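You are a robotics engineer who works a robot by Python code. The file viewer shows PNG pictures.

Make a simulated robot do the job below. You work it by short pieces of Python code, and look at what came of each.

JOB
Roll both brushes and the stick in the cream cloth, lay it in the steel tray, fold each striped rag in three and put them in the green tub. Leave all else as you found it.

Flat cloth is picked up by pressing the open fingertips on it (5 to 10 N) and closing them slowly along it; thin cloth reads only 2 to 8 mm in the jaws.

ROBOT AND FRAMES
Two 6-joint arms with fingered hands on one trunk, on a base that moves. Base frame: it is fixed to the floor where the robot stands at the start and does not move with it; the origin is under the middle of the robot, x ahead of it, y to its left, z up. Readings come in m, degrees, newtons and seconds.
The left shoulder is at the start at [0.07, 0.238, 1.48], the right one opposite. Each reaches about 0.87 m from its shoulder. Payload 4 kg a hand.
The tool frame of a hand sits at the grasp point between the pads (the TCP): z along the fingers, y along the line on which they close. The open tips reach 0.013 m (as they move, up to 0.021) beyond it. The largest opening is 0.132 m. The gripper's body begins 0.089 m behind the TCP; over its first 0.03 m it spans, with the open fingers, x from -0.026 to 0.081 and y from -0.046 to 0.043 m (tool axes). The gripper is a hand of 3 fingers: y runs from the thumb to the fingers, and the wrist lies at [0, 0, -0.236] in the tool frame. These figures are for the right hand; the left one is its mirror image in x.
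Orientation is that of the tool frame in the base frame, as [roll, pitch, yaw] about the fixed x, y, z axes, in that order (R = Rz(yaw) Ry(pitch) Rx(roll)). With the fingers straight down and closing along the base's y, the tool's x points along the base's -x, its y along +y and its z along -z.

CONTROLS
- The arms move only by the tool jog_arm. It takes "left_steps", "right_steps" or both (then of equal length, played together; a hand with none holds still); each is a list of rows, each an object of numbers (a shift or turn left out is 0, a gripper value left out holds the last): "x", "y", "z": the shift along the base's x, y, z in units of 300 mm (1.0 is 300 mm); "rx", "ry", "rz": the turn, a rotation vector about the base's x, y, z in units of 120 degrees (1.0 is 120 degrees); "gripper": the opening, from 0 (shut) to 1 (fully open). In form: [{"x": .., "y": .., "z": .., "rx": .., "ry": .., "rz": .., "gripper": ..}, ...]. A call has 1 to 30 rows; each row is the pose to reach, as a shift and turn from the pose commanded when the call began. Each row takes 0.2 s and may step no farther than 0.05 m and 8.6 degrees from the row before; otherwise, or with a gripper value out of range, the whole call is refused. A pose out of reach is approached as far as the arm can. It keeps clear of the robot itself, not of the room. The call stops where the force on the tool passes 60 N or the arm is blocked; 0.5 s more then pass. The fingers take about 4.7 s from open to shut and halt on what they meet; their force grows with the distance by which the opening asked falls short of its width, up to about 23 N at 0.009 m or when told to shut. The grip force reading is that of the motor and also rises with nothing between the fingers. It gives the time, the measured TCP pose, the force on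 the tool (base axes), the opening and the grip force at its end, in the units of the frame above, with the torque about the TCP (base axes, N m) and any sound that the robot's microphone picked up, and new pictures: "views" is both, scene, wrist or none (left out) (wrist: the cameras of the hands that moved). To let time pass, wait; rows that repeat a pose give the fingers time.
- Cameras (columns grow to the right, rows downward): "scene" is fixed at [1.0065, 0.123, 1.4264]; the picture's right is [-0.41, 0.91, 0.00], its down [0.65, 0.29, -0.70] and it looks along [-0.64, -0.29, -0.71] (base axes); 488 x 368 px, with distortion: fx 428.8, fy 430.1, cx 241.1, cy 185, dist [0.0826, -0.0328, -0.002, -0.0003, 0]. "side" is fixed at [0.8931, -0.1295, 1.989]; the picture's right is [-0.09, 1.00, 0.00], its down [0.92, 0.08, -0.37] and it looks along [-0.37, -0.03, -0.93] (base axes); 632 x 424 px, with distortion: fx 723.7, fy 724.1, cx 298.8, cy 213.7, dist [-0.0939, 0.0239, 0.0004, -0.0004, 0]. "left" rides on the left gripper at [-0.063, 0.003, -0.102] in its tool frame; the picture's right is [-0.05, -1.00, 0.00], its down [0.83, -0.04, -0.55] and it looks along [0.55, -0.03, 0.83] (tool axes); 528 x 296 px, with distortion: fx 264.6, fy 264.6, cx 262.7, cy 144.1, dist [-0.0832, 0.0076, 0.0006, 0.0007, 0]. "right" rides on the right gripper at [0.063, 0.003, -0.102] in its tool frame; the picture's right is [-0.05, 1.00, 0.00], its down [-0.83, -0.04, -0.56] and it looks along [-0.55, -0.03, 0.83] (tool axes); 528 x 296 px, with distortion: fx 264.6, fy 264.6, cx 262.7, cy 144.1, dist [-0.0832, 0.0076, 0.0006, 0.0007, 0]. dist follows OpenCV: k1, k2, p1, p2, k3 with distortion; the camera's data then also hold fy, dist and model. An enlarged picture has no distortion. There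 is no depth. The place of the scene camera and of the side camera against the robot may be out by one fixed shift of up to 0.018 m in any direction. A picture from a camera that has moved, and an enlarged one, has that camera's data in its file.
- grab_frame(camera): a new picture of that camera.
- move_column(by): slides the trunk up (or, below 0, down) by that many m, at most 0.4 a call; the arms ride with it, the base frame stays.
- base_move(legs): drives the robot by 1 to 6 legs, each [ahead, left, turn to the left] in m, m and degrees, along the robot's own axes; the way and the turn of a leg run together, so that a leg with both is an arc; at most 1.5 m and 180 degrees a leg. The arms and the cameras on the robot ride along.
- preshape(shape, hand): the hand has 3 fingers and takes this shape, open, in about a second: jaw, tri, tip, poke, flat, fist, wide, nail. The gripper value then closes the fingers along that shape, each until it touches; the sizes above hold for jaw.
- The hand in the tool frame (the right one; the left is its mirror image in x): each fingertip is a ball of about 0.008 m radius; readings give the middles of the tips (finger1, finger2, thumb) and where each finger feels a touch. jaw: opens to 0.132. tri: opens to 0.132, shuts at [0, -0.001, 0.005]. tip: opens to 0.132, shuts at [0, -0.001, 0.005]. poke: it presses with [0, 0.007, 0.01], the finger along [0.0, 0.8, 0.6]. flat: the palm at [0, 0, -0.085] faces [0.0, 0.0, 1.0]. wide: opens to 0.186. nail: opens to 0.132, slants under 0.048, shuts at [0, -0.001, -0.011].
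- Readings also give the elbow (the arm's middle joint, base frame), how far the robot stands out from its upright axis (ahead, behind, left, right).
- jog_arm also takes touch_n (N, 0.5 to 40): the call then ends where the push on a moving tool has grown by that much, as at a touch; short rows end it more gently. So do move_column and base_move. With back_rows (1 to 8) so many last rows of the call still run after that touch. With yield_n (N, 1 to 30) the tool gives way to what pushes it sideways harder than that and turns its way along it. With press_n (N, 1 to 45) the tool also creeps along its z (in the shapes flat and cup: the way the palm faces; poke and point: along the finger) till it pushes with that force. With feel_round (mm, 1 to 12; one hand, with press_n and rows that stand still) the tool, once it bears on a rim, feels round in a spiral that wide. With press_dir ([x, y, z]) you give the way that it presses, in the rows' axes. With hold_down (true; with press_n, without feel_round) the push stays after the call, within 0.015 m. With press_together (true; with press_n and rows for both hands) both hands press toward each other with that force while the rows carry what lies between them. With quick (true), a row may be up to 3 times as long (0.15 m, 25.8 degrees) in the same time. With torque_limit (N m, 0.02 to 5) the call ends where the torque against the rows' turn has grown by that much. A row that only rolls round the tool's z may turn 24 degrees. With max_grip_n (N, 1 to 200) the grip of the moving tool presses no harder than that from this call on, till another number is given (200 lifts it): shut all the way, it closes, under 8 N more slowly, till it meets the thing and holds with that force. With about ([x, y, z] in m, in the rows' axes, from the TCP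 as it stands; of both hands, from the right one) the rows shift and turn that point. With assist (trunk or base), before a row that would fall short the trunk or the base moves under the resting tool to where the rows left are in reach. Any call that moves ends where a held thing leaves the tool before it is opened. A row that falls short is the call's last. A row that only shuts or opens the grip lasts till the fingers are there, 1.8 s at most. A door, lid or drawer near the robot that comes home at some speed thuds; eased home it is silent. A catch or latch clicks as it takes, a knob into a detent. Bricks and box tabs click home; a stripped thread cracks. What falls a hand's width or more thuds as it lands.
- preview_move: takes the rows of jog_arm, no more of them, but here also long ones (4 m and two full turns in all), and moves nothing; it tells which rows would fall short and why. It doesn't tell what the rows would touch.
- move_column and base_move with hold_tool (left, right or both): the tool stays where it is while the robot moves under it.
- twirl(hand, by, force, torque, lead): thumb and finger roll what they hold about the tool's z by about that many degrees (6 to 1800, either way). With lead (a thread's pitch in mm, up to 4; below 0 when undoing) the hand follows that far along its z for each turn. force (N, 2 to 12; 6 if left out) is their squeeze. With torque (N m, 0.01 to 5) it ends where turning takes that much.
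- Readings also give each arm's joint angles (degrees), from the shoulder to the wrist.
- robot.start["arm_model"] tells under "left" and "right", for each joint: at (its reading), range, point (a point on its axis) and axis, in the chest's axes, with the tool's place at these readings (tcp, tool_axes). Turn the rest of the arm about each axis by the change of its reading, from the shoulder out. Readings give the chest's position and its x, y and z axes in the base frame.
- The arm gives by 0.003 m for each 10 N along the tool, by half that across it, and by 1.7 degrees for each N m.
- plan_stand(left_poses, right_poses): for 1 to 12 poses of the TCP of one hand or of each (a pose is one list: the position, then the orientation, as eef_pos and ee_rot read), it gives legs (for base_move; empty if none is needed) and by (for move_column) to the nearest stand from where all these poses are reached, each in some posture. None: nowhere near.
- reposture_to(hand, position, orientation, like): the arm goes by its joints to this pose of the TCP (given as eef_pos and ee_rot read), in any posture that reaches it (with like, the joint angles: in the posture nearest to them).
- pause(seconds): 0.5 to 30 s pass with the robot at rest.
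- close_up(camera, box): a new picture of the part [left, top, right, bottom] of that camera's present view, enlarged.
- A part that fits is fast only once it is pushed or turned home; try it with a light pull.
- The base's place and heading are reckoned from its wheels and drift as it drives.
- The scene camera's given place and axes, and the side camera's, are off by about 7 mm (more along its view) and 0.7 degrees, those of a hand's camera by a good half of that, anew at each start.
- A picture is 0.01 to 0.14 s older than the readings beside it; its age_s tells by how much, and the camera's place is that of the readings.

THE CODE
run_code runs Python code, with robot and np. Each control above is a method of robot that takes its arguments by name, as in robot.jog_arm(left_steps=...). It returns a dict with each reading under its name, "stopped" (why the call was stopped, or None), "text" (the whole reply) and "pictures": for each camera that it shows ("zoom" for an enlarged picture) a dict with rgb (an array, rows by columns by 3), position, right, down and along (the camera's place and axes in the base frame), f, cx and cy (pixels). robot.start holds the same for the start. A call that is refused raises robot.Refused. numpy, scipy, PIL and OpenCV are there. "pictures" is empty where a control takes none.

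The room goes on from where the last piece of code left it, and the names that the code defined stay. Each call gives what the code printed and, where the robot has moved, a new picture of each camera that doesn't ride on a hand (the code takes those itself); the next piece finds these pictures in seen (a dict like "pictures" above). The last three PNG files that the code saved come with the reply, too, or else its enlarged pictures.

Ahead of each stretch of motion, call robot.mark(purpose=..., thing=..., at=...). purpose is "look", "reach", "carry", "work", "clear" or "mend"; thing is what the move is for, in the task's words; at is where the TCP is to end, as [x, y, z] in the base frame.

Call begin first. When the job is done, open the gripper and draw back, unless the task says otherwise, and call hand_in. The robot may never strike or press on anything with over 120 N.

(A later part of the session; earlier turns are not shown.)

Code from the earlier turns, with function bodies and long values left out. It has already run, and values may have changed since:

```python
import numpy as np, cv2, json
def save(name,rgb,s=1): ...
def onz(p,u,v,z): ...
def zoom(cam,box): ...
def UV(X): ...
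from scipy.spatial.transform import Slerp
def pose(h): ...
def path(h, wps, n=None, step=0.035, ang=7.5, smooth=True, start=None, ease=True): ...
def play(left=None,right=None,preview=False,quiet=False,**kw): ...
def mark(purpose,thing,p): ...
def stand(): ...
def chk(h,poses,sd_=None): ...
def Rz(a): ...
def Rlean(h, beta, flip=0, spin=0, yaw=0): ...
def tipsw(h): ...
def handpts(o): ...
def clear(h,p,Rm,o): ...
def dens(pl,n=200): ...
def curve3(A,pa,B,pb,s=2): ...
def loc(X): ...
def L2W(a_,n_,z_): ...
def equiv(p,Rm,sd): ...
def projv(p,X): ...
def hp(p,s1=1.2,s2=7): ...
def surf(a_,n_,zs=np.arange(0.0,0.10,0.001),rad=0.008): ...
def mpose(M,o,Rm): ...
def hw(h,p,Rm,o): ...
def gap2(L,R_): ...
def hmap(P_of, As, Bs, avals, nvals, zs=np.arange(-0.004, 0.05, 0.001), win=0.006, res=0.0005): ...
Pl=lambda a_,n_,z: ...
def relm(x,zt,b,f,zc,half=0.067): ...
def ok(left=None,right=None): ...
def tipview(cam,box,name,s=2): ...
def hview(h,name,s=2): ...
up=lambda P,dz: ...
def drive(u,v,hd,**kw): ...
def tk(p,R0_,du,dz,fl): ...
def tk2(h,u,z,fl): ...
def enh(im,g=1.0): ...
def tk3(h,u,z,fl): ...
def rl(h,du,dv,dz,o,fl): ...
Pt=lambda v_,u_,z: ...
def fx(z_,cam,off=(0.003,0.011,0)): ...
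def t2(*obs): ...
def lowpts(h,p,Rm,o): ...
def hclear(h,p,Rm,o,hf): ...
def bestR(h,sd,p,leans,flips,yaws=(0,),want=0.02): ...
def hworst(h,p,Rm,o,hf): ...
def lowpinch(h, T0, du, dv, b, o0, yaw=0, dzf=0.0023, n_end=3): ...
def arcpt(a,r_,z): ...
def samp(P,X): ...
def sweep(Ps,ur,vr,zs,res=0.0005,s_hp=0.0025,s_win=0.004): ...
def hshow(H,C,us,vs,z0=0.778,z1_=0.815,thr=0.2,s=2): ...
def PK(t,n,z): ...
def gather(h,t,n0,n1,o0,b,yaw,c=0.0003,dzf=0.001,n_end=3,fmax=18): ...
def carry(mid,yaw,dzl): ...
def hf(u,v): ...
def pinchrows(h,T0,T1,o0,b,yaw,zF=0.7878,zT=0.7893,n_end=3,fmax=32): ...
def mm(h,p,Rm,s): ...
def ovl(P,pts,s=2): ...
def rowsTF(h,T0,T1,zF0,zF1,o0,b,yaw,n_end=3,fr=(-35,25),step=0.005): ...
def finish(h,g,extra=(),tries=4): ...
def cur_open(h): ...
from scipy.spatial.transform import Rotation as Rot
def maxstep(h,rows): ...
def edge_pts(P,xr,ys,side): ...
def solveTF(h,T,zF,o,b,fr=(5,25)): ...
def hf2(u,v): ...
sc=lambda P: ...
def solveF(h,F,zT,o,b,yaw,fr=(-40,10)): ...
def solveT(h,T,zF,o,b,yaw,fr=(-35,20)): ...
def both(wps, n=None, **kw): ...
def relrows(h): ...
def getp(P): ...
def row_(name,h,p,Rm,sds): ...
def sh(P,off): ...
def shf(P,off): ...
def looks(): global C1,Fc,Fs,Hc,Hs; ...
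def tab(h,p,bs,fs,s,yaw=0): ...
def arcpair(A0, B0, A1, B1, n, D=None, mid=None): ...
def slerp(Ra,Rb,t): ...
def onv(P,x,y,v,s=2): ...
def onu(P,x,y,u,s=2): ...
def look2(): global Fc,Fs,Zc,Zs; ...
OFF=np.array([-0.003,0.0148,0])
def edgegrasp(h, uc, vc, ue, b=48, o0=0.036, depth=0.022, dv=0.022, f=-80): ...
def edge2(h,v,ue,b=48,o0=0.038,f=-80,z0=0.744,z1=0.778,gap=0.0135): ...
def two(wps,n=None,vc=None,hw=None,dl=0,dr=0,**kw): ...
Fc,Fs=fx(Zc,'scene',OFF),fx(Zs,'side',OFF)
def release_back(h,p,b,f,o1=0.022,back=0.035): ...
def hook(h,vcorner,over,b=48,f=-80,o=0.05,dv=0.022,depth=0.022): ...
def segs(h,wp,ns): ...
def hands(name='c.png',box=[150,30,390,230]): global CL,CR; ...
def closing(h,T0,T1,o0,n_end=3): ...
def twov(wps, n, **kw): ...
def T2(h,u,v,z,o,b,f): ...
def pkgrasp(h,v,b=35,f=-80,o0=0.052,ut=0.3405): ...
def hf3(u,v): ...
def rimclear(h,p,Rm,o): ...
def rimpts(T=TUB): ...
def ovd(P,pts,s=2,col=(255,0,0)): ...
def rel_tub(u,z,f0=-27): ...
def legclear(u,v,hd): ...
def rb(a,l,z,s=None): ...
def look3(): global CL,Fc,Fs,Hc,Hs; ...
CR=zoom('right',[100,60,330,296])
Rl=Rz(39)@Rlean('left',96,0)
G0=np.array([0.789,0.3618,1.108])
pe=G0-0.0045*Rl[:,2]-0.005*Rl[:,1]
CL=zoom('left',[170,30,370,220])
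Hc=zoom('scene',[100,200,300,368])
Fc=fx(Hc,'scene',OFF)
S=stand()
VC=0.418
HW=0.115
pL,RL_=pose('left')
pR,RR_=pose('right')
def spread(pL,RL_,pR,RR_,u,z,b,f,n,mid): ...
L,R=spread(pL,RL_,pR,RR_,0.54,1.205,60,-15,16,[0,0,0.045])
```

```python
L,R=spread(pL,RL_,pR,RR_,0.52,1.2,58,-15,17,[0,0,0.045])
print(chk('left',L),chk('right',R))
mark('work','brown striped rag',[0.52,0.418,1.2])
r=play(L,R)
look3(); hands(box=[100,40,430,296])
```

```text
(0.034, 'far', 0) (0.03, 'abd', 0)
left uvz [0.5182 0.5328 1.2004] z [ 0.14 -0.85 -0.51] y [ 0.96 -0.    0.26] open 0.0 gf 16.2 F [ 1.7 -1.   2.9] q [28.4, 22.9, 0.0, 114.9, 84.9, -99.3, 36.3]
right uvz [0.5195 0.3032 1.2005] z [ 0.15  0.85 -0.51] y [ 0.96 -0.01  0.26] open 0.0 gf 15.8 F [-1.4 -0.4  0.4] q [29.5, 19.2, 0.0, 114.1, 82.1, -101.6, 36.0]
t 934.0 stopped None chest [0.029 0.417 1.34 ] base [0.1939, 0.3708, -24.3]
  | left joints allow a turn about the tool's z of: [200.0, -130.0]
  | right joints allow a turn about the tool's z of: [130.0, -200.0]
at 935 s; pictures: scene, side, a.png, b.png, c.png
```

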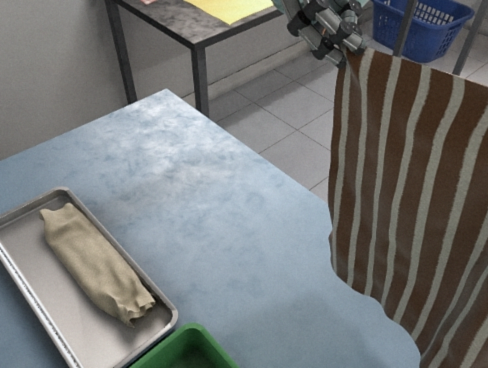

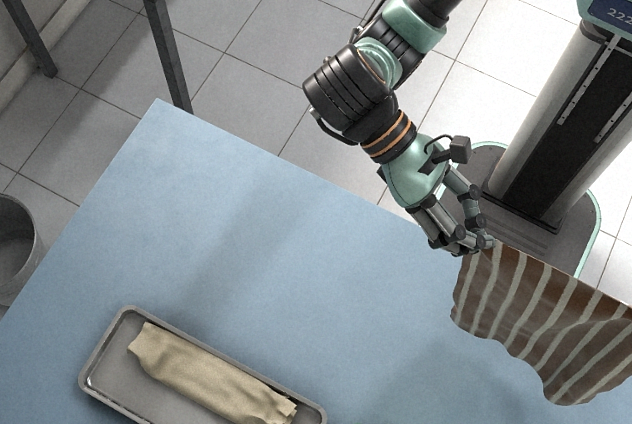

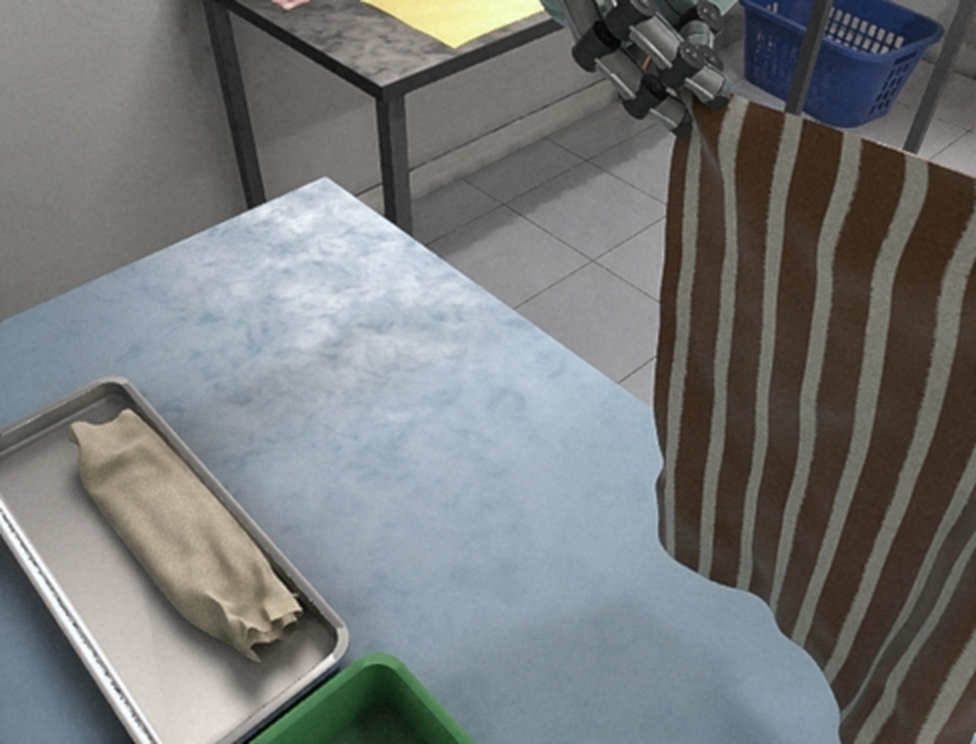

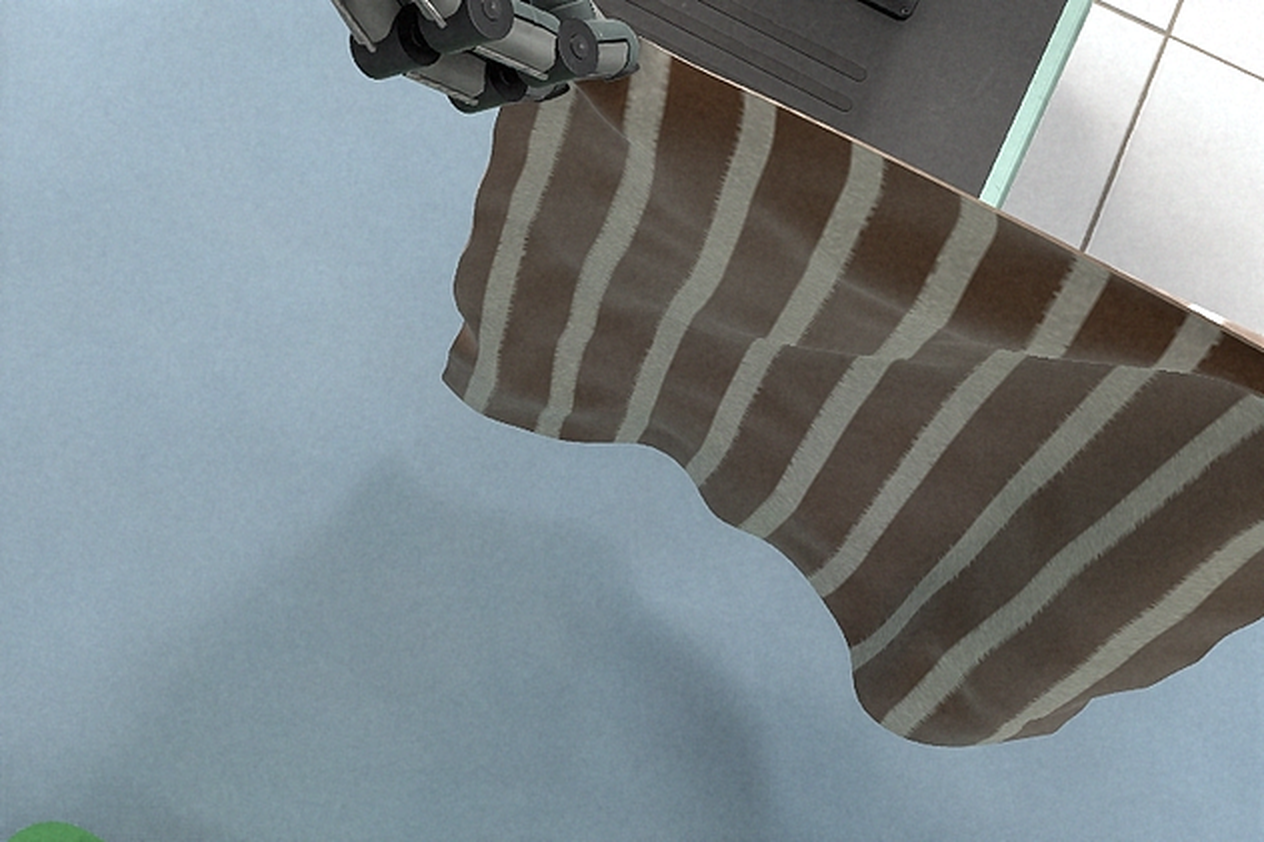

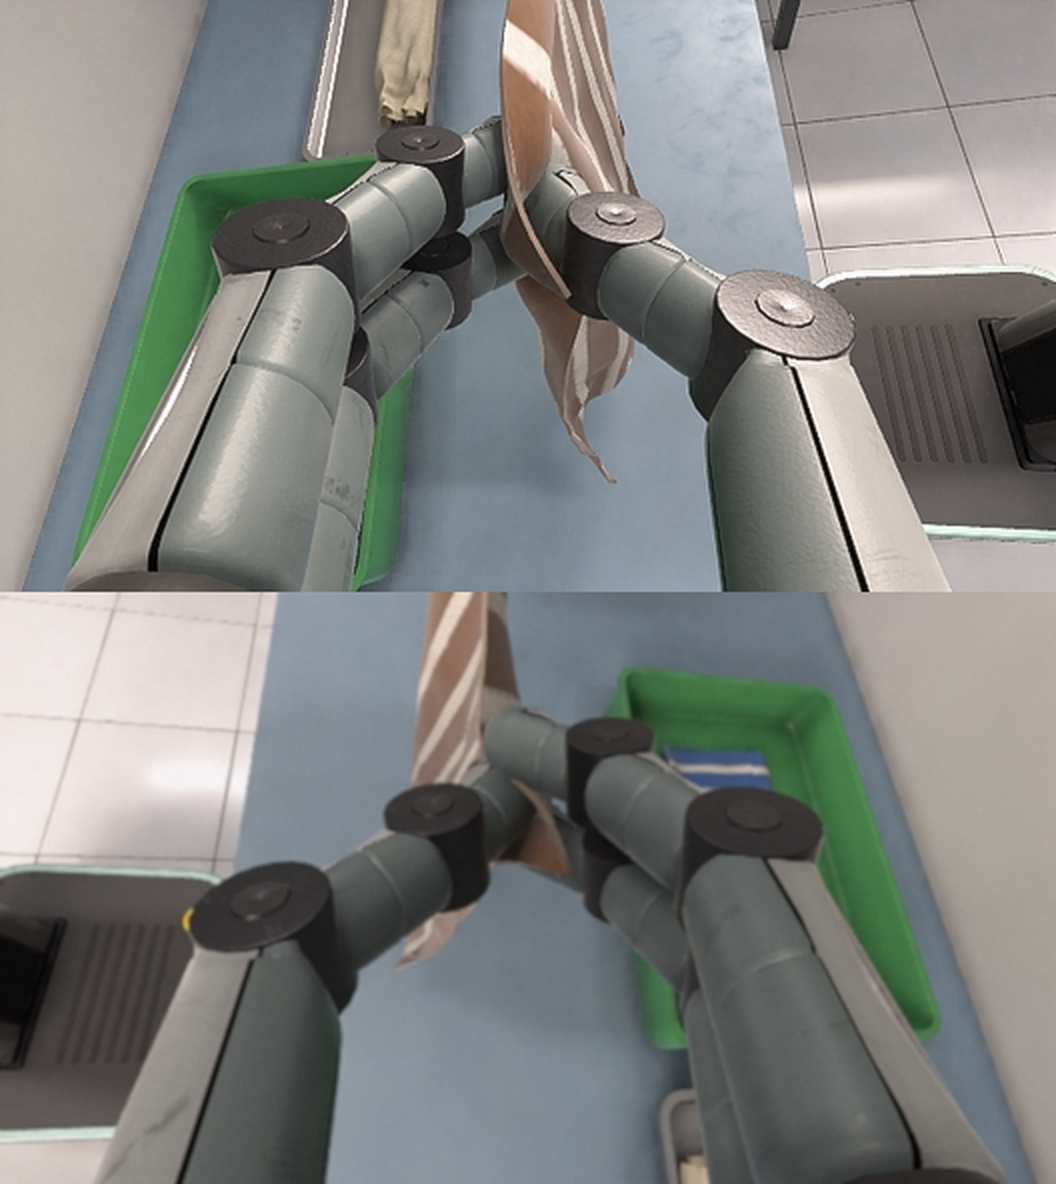

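```python
print('BR corner',t2((Fs,443,378),(CR,398,968-592)),t2((Fs,443,378),(Fc,664,547)))
print('BL corner',t2((Fs,1055,733),(CL,614,483)))
print('stripe ends',t2((Fs,478,412),(Fc,668,553)),t2((Fs,547,435),(Fc,706,579)),t2((Fs,628,443),(Fc,745,590)),t2((Fs,700,485),(Fc,798,645)))
S=stand()
for u,z in ((0.31,1.15),(0.31,1.10),(0.34,1.15)):
    print(u,z)
    for yw in (0,-15,-25,-35):
        print('  ',yw,[[mm('left',[u,VC+HW,z],Rlean('left',b,f,0,yw),S) for f in (-10,10,25)] for b in (60,75,90)])
```

```text
BR corner (array([0.5025, 0.3416, 0.832 ]), array([0.0014, 0.0014])) (array([0.4985, 0.3416, 0.8194]), array([0.0007, 0.0007]))
BL corner (array([0.5286, 0.5763, 0.8757]), array([0.0036, 0.0036]))
stripe ends (array([0.5133, 0.3557, 0.843 ]), array([0.0013, 0.0013])) (array([0.5033, 0.3847, 0.8295]), array([0.0005, 0.0005])) (array([0.494 , 0.4119, 0.8373]), array([0.0003, 0.0003])) (array([0.4763, 0.4537, 0.7889]), array([0.0057, 0.0057]))
0.31 1.15
   0 [[' -41r', '  -8r', '  -0r'], [' -16r', ' -11r', '  -6r'], ['  -4r', '  -4r', '  -4r']]
   -15 [['  -5r', '   8r', '  14w'], ['   1r', '   9r', '  15r'], ['  16r', '  16r', '  16r']]
   -25 [['   6r', '  -6w', ' -46w'], ['  16r', '  25r', '  19w'], ['  34r', '  34r', '  34r']]
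   -35 [['   3w', ' -63w', ' -96w'], ['  12w', ' -19w', ' -38w'], ['   7w', '   7w', '   7w']]
0.31 1.1
   0 [[' -18r', '  -3r', '   6r'], ['  -7r', '  -2r', '   3r'], ['   9r', '   9r', '   9r']]
   -15 [['   0r', '  14r', '   6w'], ['  10r', '  19r', '  26r'], ['  32r', '  32r', '  32r']]
   -25 [['  12r', ' -13w', ' -53w'], ['  26r', '  28w', '   5w'], ['  43w', '  43w', '  43w']]
   -35 [['  -4w', ' -69w', '-103w'], ['  -1w', ' -31w', ' -50w'], [' -11w', ' -11w', ' -11w']]
0.34 1.15
   0 [[' -13r', '  -1r', '   9r'], ['  -9r', '  -3r', '   3r'], ['   4r', '   4r', '   4r']]
   -15 [['   3r', '  18r', '  -5w'], ['  11r', '  20r', '  28r'], ['  28r', '  28r', '  28r']]
   -25 [['  16r', ' -23w', ' -57w'], ['  28r', '  24w', '   4w'], ['  49r', '  49r', '  49r']]
   -35 [[' -15w', ' -72w', '-101w'], ['  -2w', ' -30w', ' -47w'], ['  -4w', '  -4w', '  -4w']]
at 935 s; pictures: none, as the robot has not moved
```

```python
def twoy(wps,n=None,**kw):
    # (u,z,lean,flip,yaw,duL,dzL,g)
    L=[(np.array([u+du,VC+HW,z+dz]),Rlean('left',b,f,0,y),g) for u,z,b,f,y,du,dz,g in wps]
    R=[(np.array([u,VC-HW,z]),Rlean('right',b,f,0,y),g) for u,z,b,f,y,du,dz,g in wps]
    if n is None: n=max(path('left',L,'?'),path('right',R,'?'))
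    return path('left',L,n,**kw),path('right',R,n,**kw)
HW=0.1145
wps=[(0.45,1.20,68,-10,-8,0,-0.012,0),(0.37,1.195,79,-8,-20,0,-0.018,0),(0.315,1.175,85,-6,-26,0,-0.018,0),(0.30,1.11,82,-6,-22,0,-0.018,0),(0.297,1.03,76,-8,-14,0,-0.018,0),(0.297,0.95,68,-10,-4,0,-0.018,0),(0.30,0.885,62,-10,0,0,-0.018,0)]
L,R=twoy(wps,22)
print(chk('left',L),chk('right',R),maxstep('left',L),maxstep('right',R))
print([mm('left',a[0],a[1],S) for a in L])
print(min(clear('left',p+[0.004,0,0],Rm,0) for p,Rm,g in L))
r=play(L,R,preview=True)
```

```text
(0.03, 'ring', 10) (0.029, 'ring', 12) (0.0239, 5.12) (0.024, 5.15)
['  45r', '  42r', '  39r', '  36r', '  35r', '  34r', '  33r', '  31r', '  32r', '  30r', '  30r', '  30r', '  30r', '  31r', '  33r', '  35r', '  36r', '  38r', '  42r', '  49r', '  55r', '  61r']
0.0794890644587369
every row is in reach
left fingertips at the last pose, as now bent (base frame): [[0.488, 0.357, 0.875], [0.494, 0.367, 0.855], [0.483, 0.367, 0.864]]
right fingertips at the last pose, as now bent (base frame): [[0.4, 0.169, 0.893], [0.401, 0.155, 0.873], [0.394, 0.163, 0.883]]
at 937 s; pictures: scene, side
```

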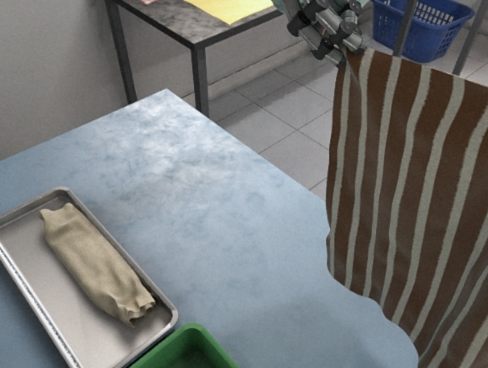

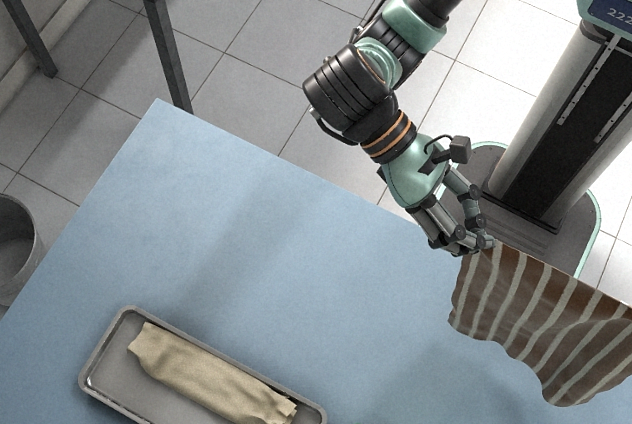

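```python
mark('work','brown striped rag',[0.30,0.418,0.876])
r=play(L,R)
look2(); hands(box=[60,0,470,296])
```

```text
left uvz [0.3009 0.533  0.8669] z [ 0.09 -0.88 -0.46] y [0.99 0.01 0.17] open 0.0 gf 16.1 F [ 1.7 -0.1  3.4] q [-29.6, 21.5, 0.0, 109.5, 83.4, -73.1, -15.4]
right uvz [0.3008 0.303  0.8858] z [ 0.08  0.89 -0.46] y [0.98 0.   0.17] open 0.0 gf 15.8 F [-1.8 -1.2  0.5] q [-28.7, 21.5, 0.0, 112.5, 82.6, -75.5, -12.4]
t 941.9 stopped None chest [0.026 0.417 1.34 ] base [0.1939, 0.3708, -24.3]
  | left joints allow a turn about the tool's z of: [150.0, -180.0]
  | right joints allow a turn about the tool's z of: [180.0, -160.0]
at 942 s; pictures: scene, side, a.png, b.png, c.png
```

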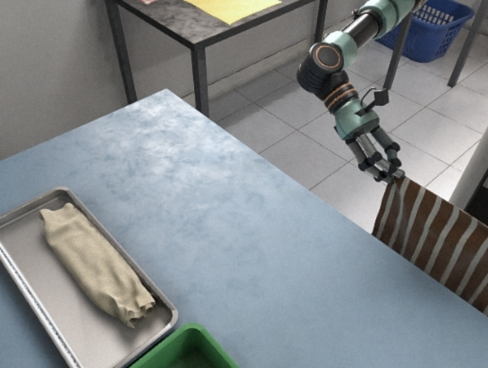

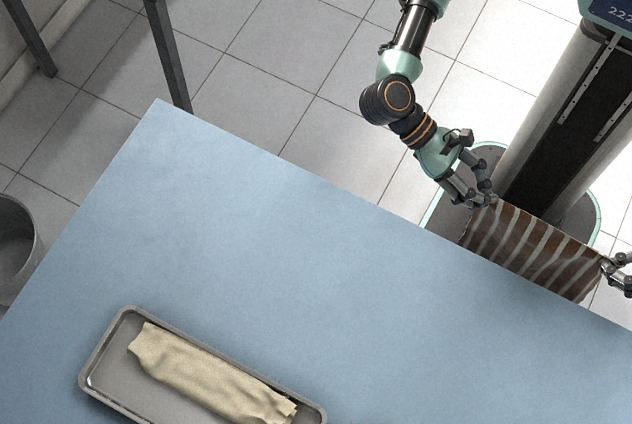

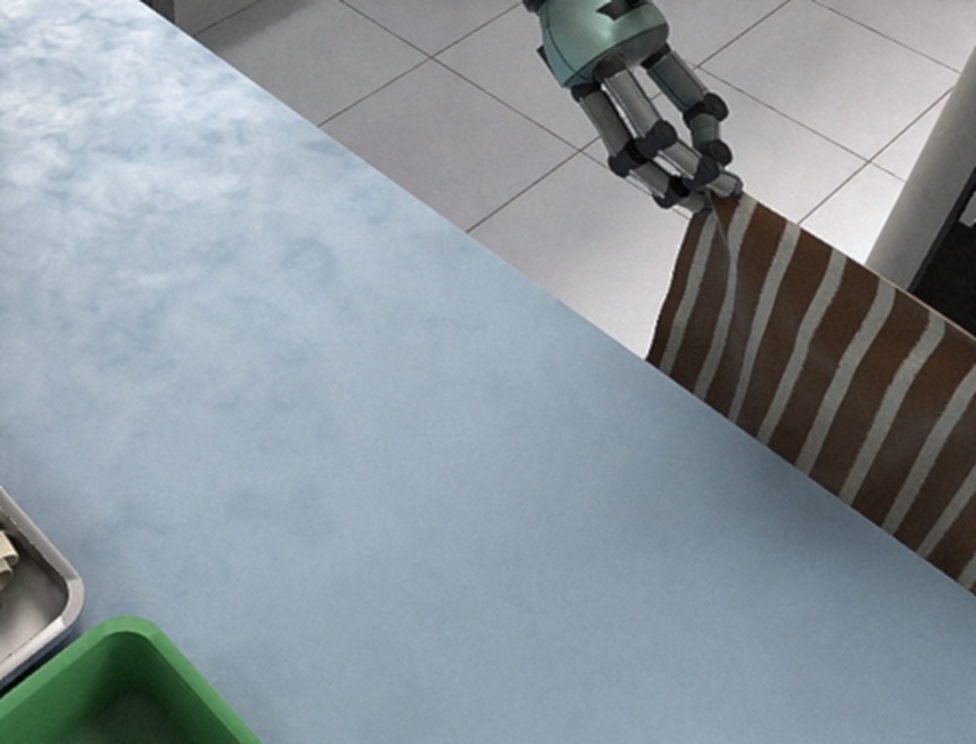

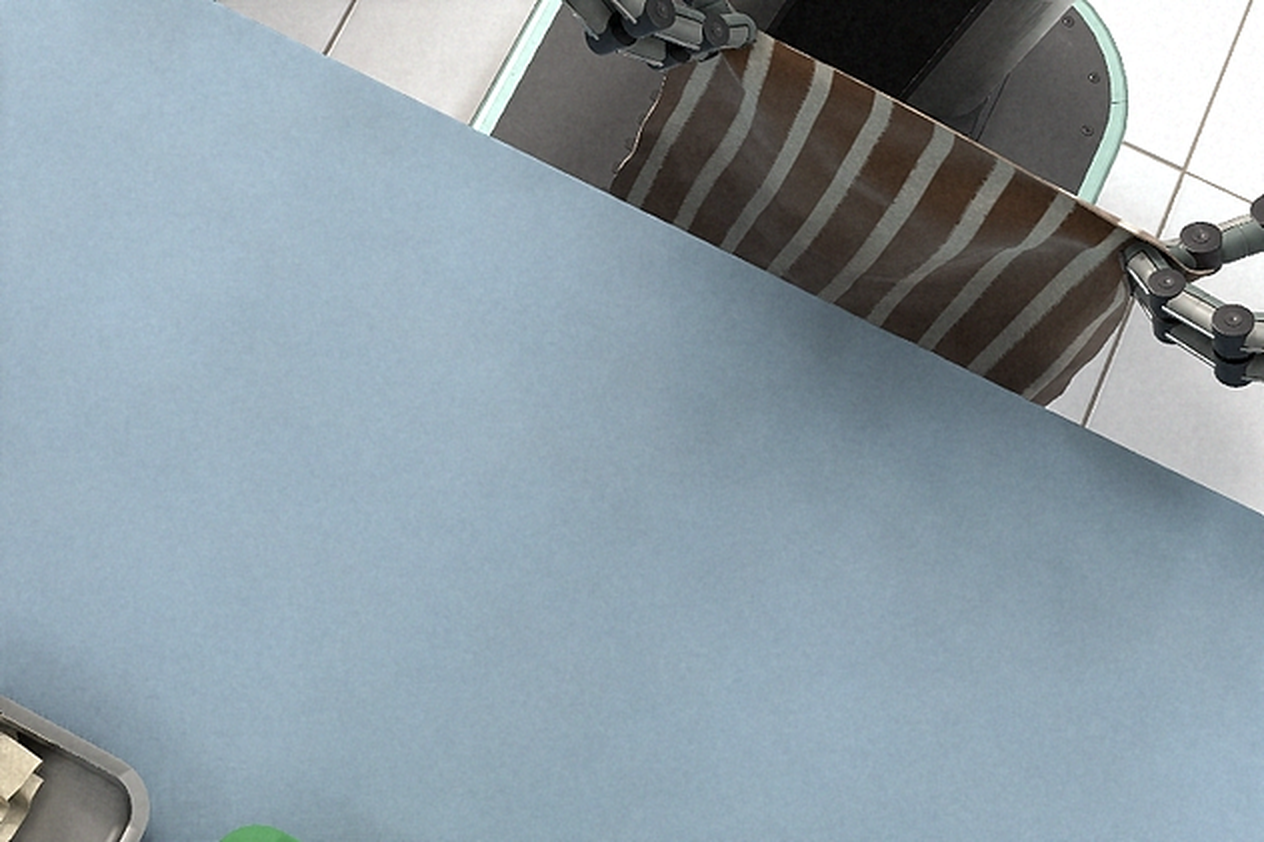

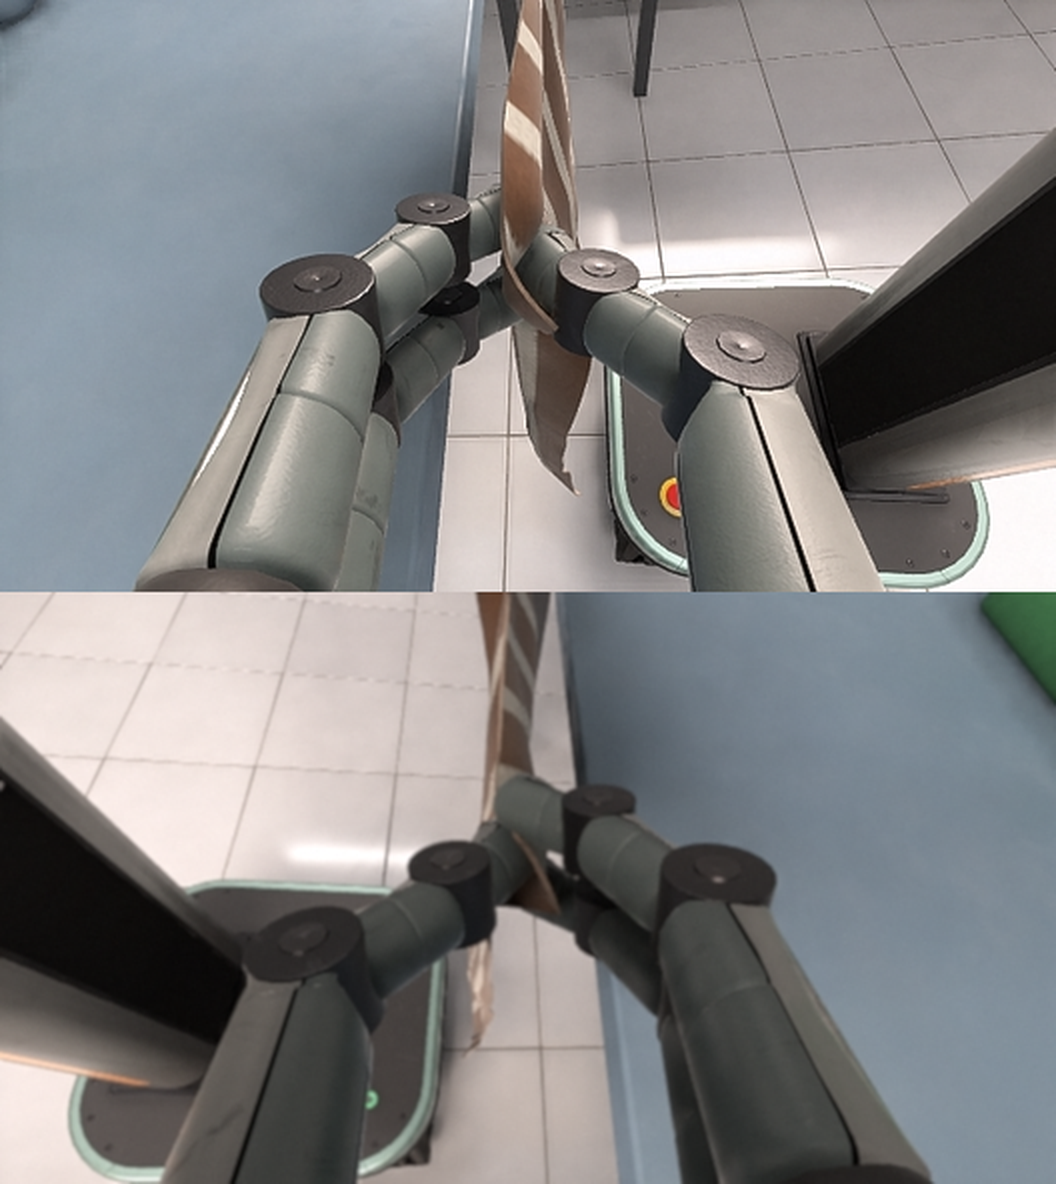

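```python
print('edge L',[UV(onz(CL,x/2,y/2,0.78)).round(3) for x,y in [(470,30),(456,180),(419,560)]])
print('edge R',[UV(onz(CR,x/2,(y-592)/2,0.78)).round(3) for x,y in [(567,610),(585,780),(628,1080)]])
print('edge side',[UV(onz(Fs,x/2,y/2,0.78)).round(3) for x,y in [(330,56),(1200,484)]], 'scene',[UV(onz(Fc,x/2,y/2,0.78)).round(3) for x,y in [(320,127),(900,543)]])
wps=[(0.318,0.852,60,-10,0,-0.004,-0.014,0),(0.35,0.832,56,-10,0,-0.010,-0.006,0),(0.43,0.825,52,-12,0,-0.016,0,0),(0.54,0.828,47,-15,0,-0.016,0,0),(0.645,0.858,44,-18,0,-0.016,0,0)]
L,R=twoy(wps,20)
print(chk('left',L),chk('right',R),maxstep('left',L),min(clear('left',p+[0.004,0,0],Rm,0) for p,Rm,g in L))
mark('work','brown striped rag',[0.637,0.418,0.858])
r=play(L,R)
look2(); hands(box=[60,0,470,296])
```

```text
edge L [array([0.353, 0.301, 0.78 ]), array([0.35 , 0.426, 0.78 ]), array([0.346, 0.598, 0.78 ])]
edge R [array([0.35, 0.58, 0.78]), array([0.351, 0.423, 0.78 ]), array([0.356, 0.265, 0.78 ])]
edge side [array([0.356, 0.145, 0.78 ]), array([0.358, 0.61 , 0.78 ])] scene [array([0.357, 0.025, 0.78 ]), array([0.36 , 0.502, 0.78 ])]
(0.051, 'far', 19) (0.032, 'far', 19) (0.0186, 2.31) 0.025018811400316095
left uvz [0.6296 0.5323 0.8578] z [ 0.22 -0.7  -0.68] y [ 0.95 -0.    0.31] open 0.0 gf 15.8 F [1.2 0.3 2.7] q [25.3, 5.6, 0.0, 62.1, 51.4, -77.0, -16.1]
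right uvz [0.6453 0.3035 0.858 ] z [ 0.22  0.69 -0.69] y [0.95 0.   0.31] open 0.0 gf 15.7 F [-1.6 -0.7  0.4] q [30.0, 3.7, 0.0, 55.3, 49.5, -75.8, -18.2]
t 947.0 stopped None chest [0.029 0.417 1.34 ] base [0.1939, 0.3708, -24.3]
  | left joints allow a turn about the tool's z of: [150.0, -180.0]
  | right joints allow a turn about the tool's z of: [190.0, -150.0]
at 948 s; pictures: scene, side, a.png, b.png, c.png
```

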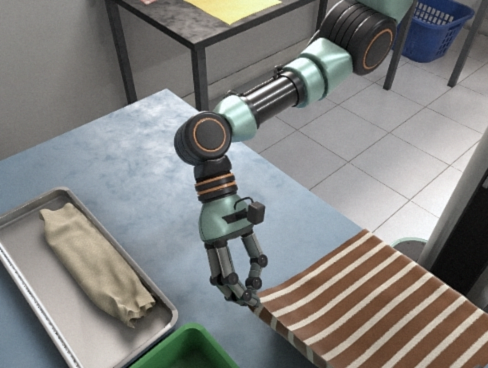

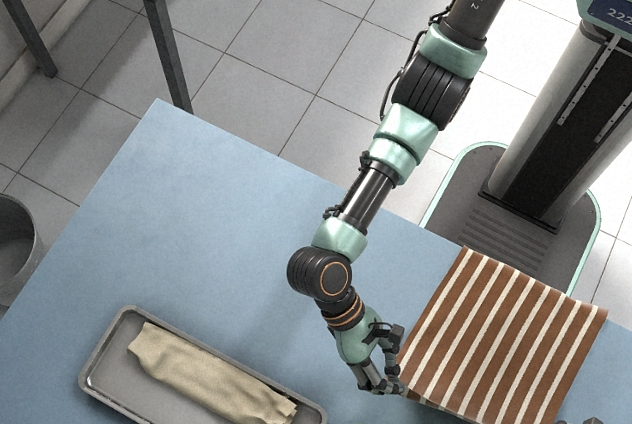

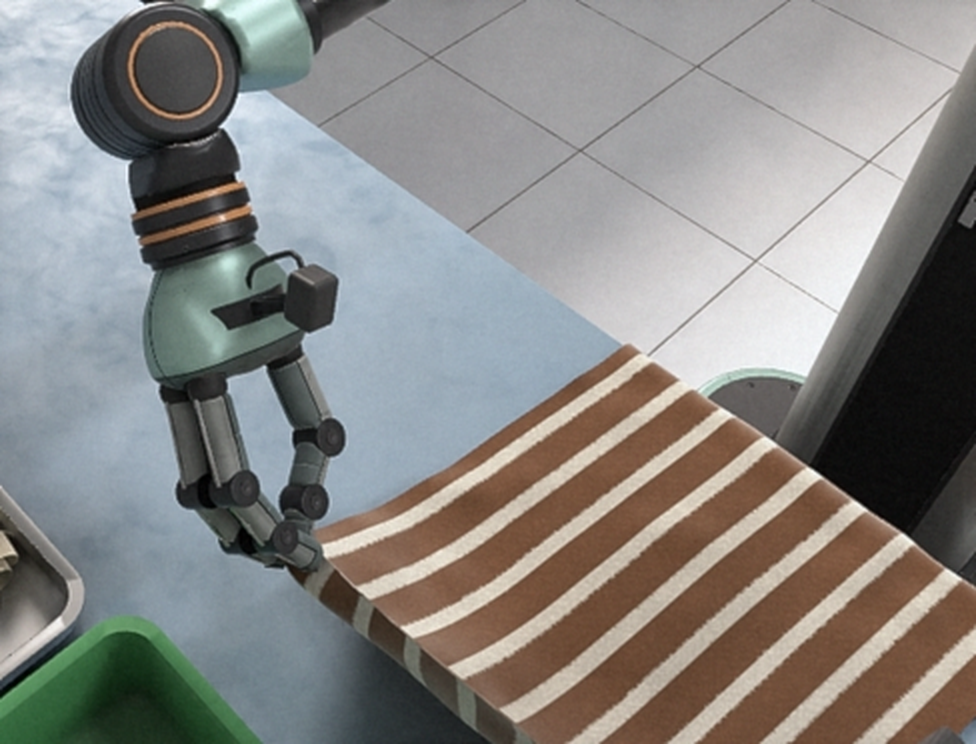

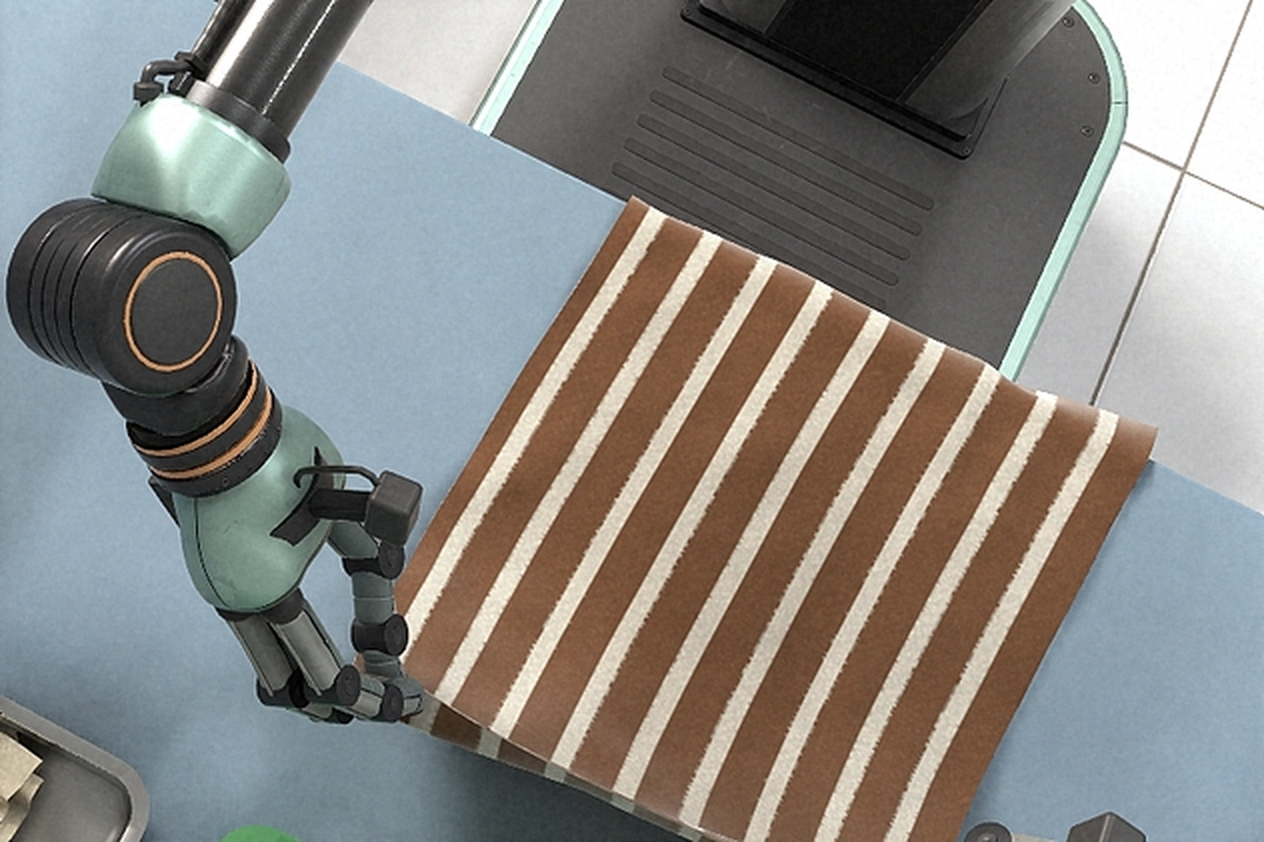

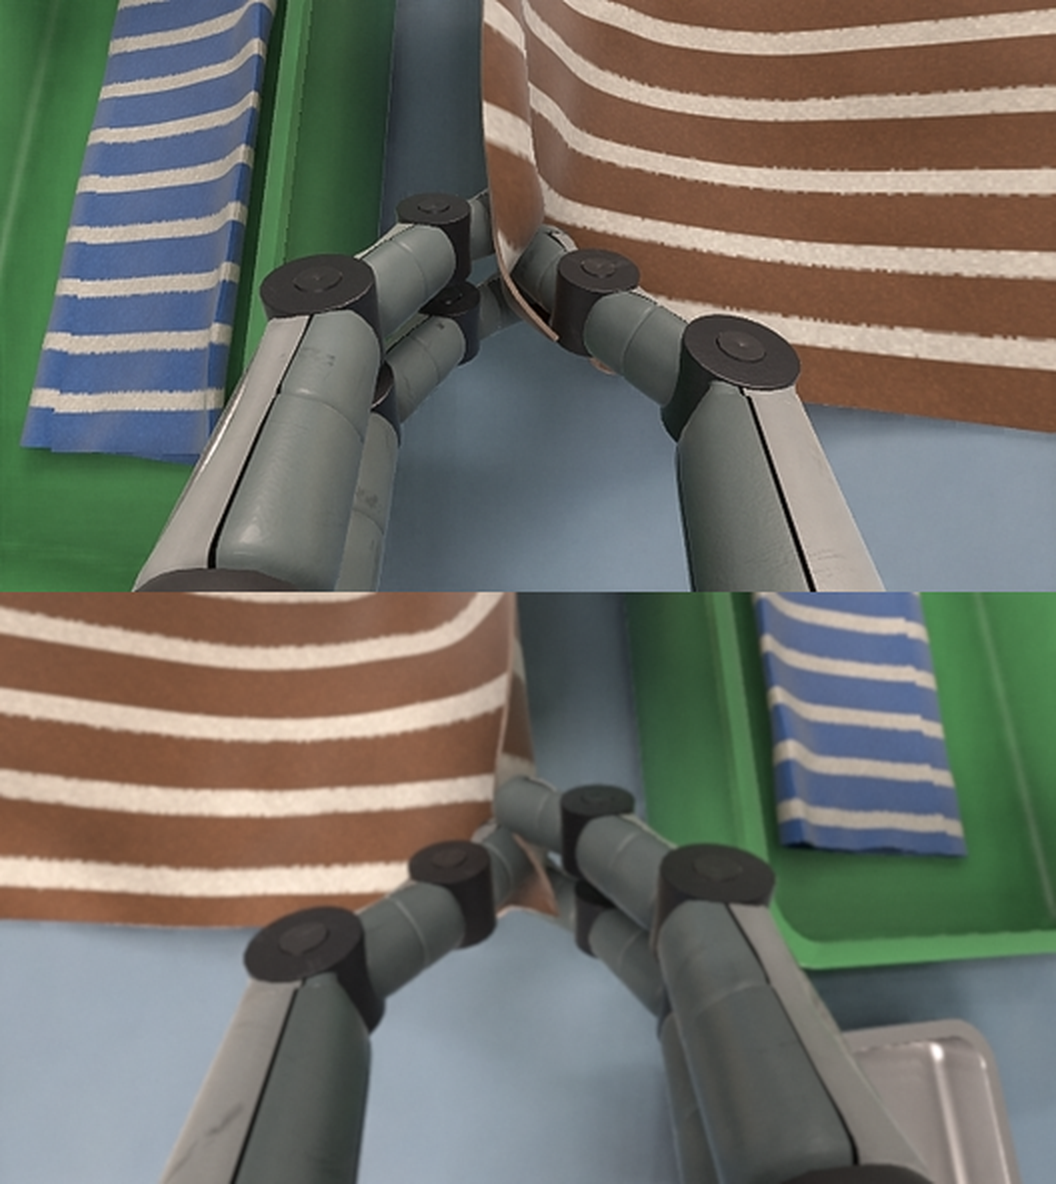

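```python
Zs2=zoom('side',[350,340,440,410]); Zc2=zoom('scene',[200,250,300,325])
tp=tipsw('right').tolist()
save('a.png',ovl(fx(Zs2,'side',OFF),tp)); save('b.png',ovl(fx(Zc2,'scene',OFF),tp))
Ec=[(627,345),(580,378),(520,420),(450,465),(400,495),(350,517),(320,529)]
Es=[(632,197),(590,265),(540,345),(490,430),(440,510),(400,575),(370,630)]
c=curve3(Fc,Ec,Fs,Es); print(c.round(4)); print(np.linalg.norm(np.diff(c[:,:3],axis=0),axis=1).sum(), np.linalg.norm(c[-1,:3]-pose('right')[0]))
print('left long edge',[UV(onz(Fs,x/2,y/2,0.782)).round(3) for x,y in [(1157,428),(1152,460),(1060,640),(1000,760)]])
print('right long edge',[UV(onz(Fs,x/2,y/2,0.782)).round(3) for x,y in [(632,197),(590,265),(520,378)]])
```

```text
[[0.3573 0.3118 0.7798 0.0001]
 [0.4006 0.3079 0.7792 0.0001]
 [0.4533 0.3029 0.7787 0.0001]
 [0.512  0.2981 0.7839 0.0002]
 [0.552  0.2943 0.7895 0.0002]
 [0.5898 0.2909 0.8035 0.0001]
 [0.6116 0.2897 0.8143 0.0002]]
0.2609413411707349 0.056879609703302254
left long edge [array([0.342, 0.583, 0.782]), array([0.358, 0.586, 0.782]), array([0.461, 0.576, 0.782]), array([0.526, 0.571, 0.782])]
right long edge [array([0.354, 0.312, 0.782]), array([0.397, 0.308, 0.782]), array([0.466, 0.302, 0.782])]
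at 948 s; pictures: a.png, b.png
```

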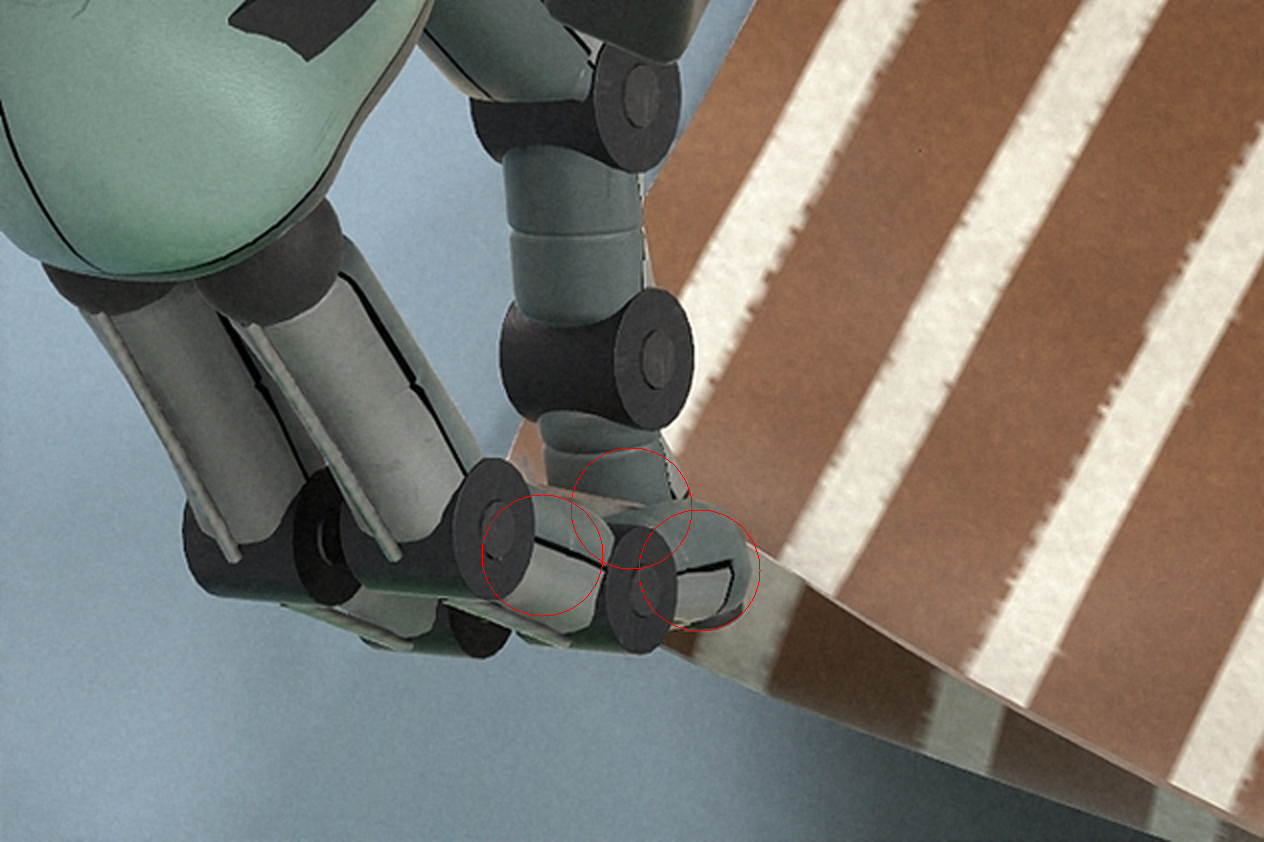

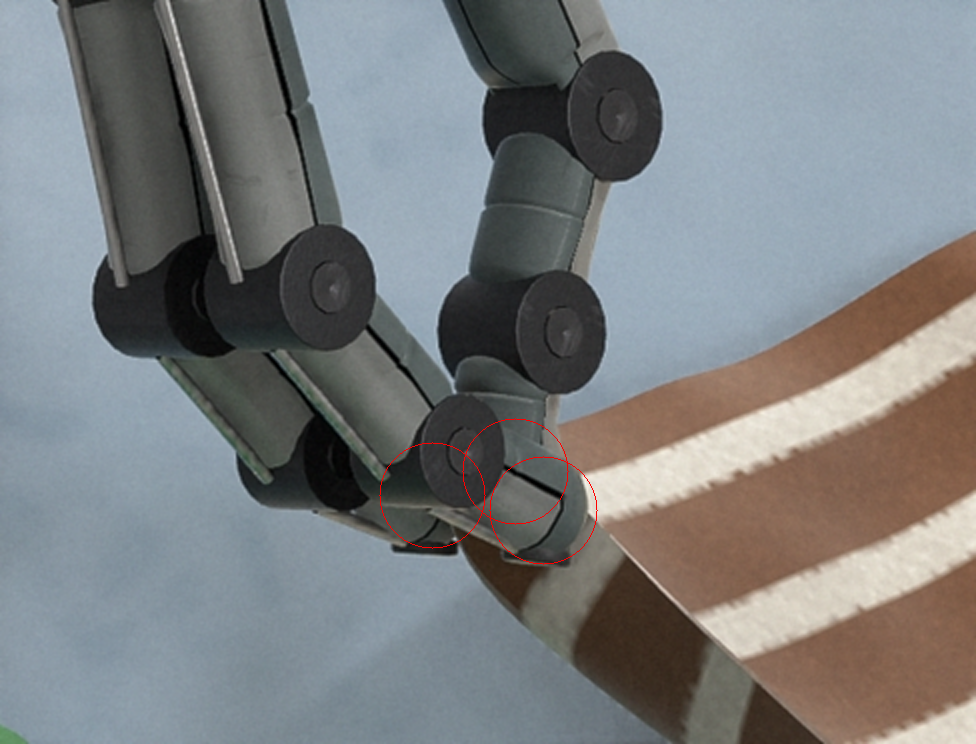

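```python
Zs3=zoom('side',[555,270,625,330]); save('a.png',Zs3['rgb'],2)
FL=zoom('left',[330,0,528,296]); save('b.png',FL['rgb'],2)
FR=zoom('right',[0,0,200,296]); save('c.png',FR['rgb'],2)
```

```text
at 948 s; pictures: a.png, b.png, c.png
```

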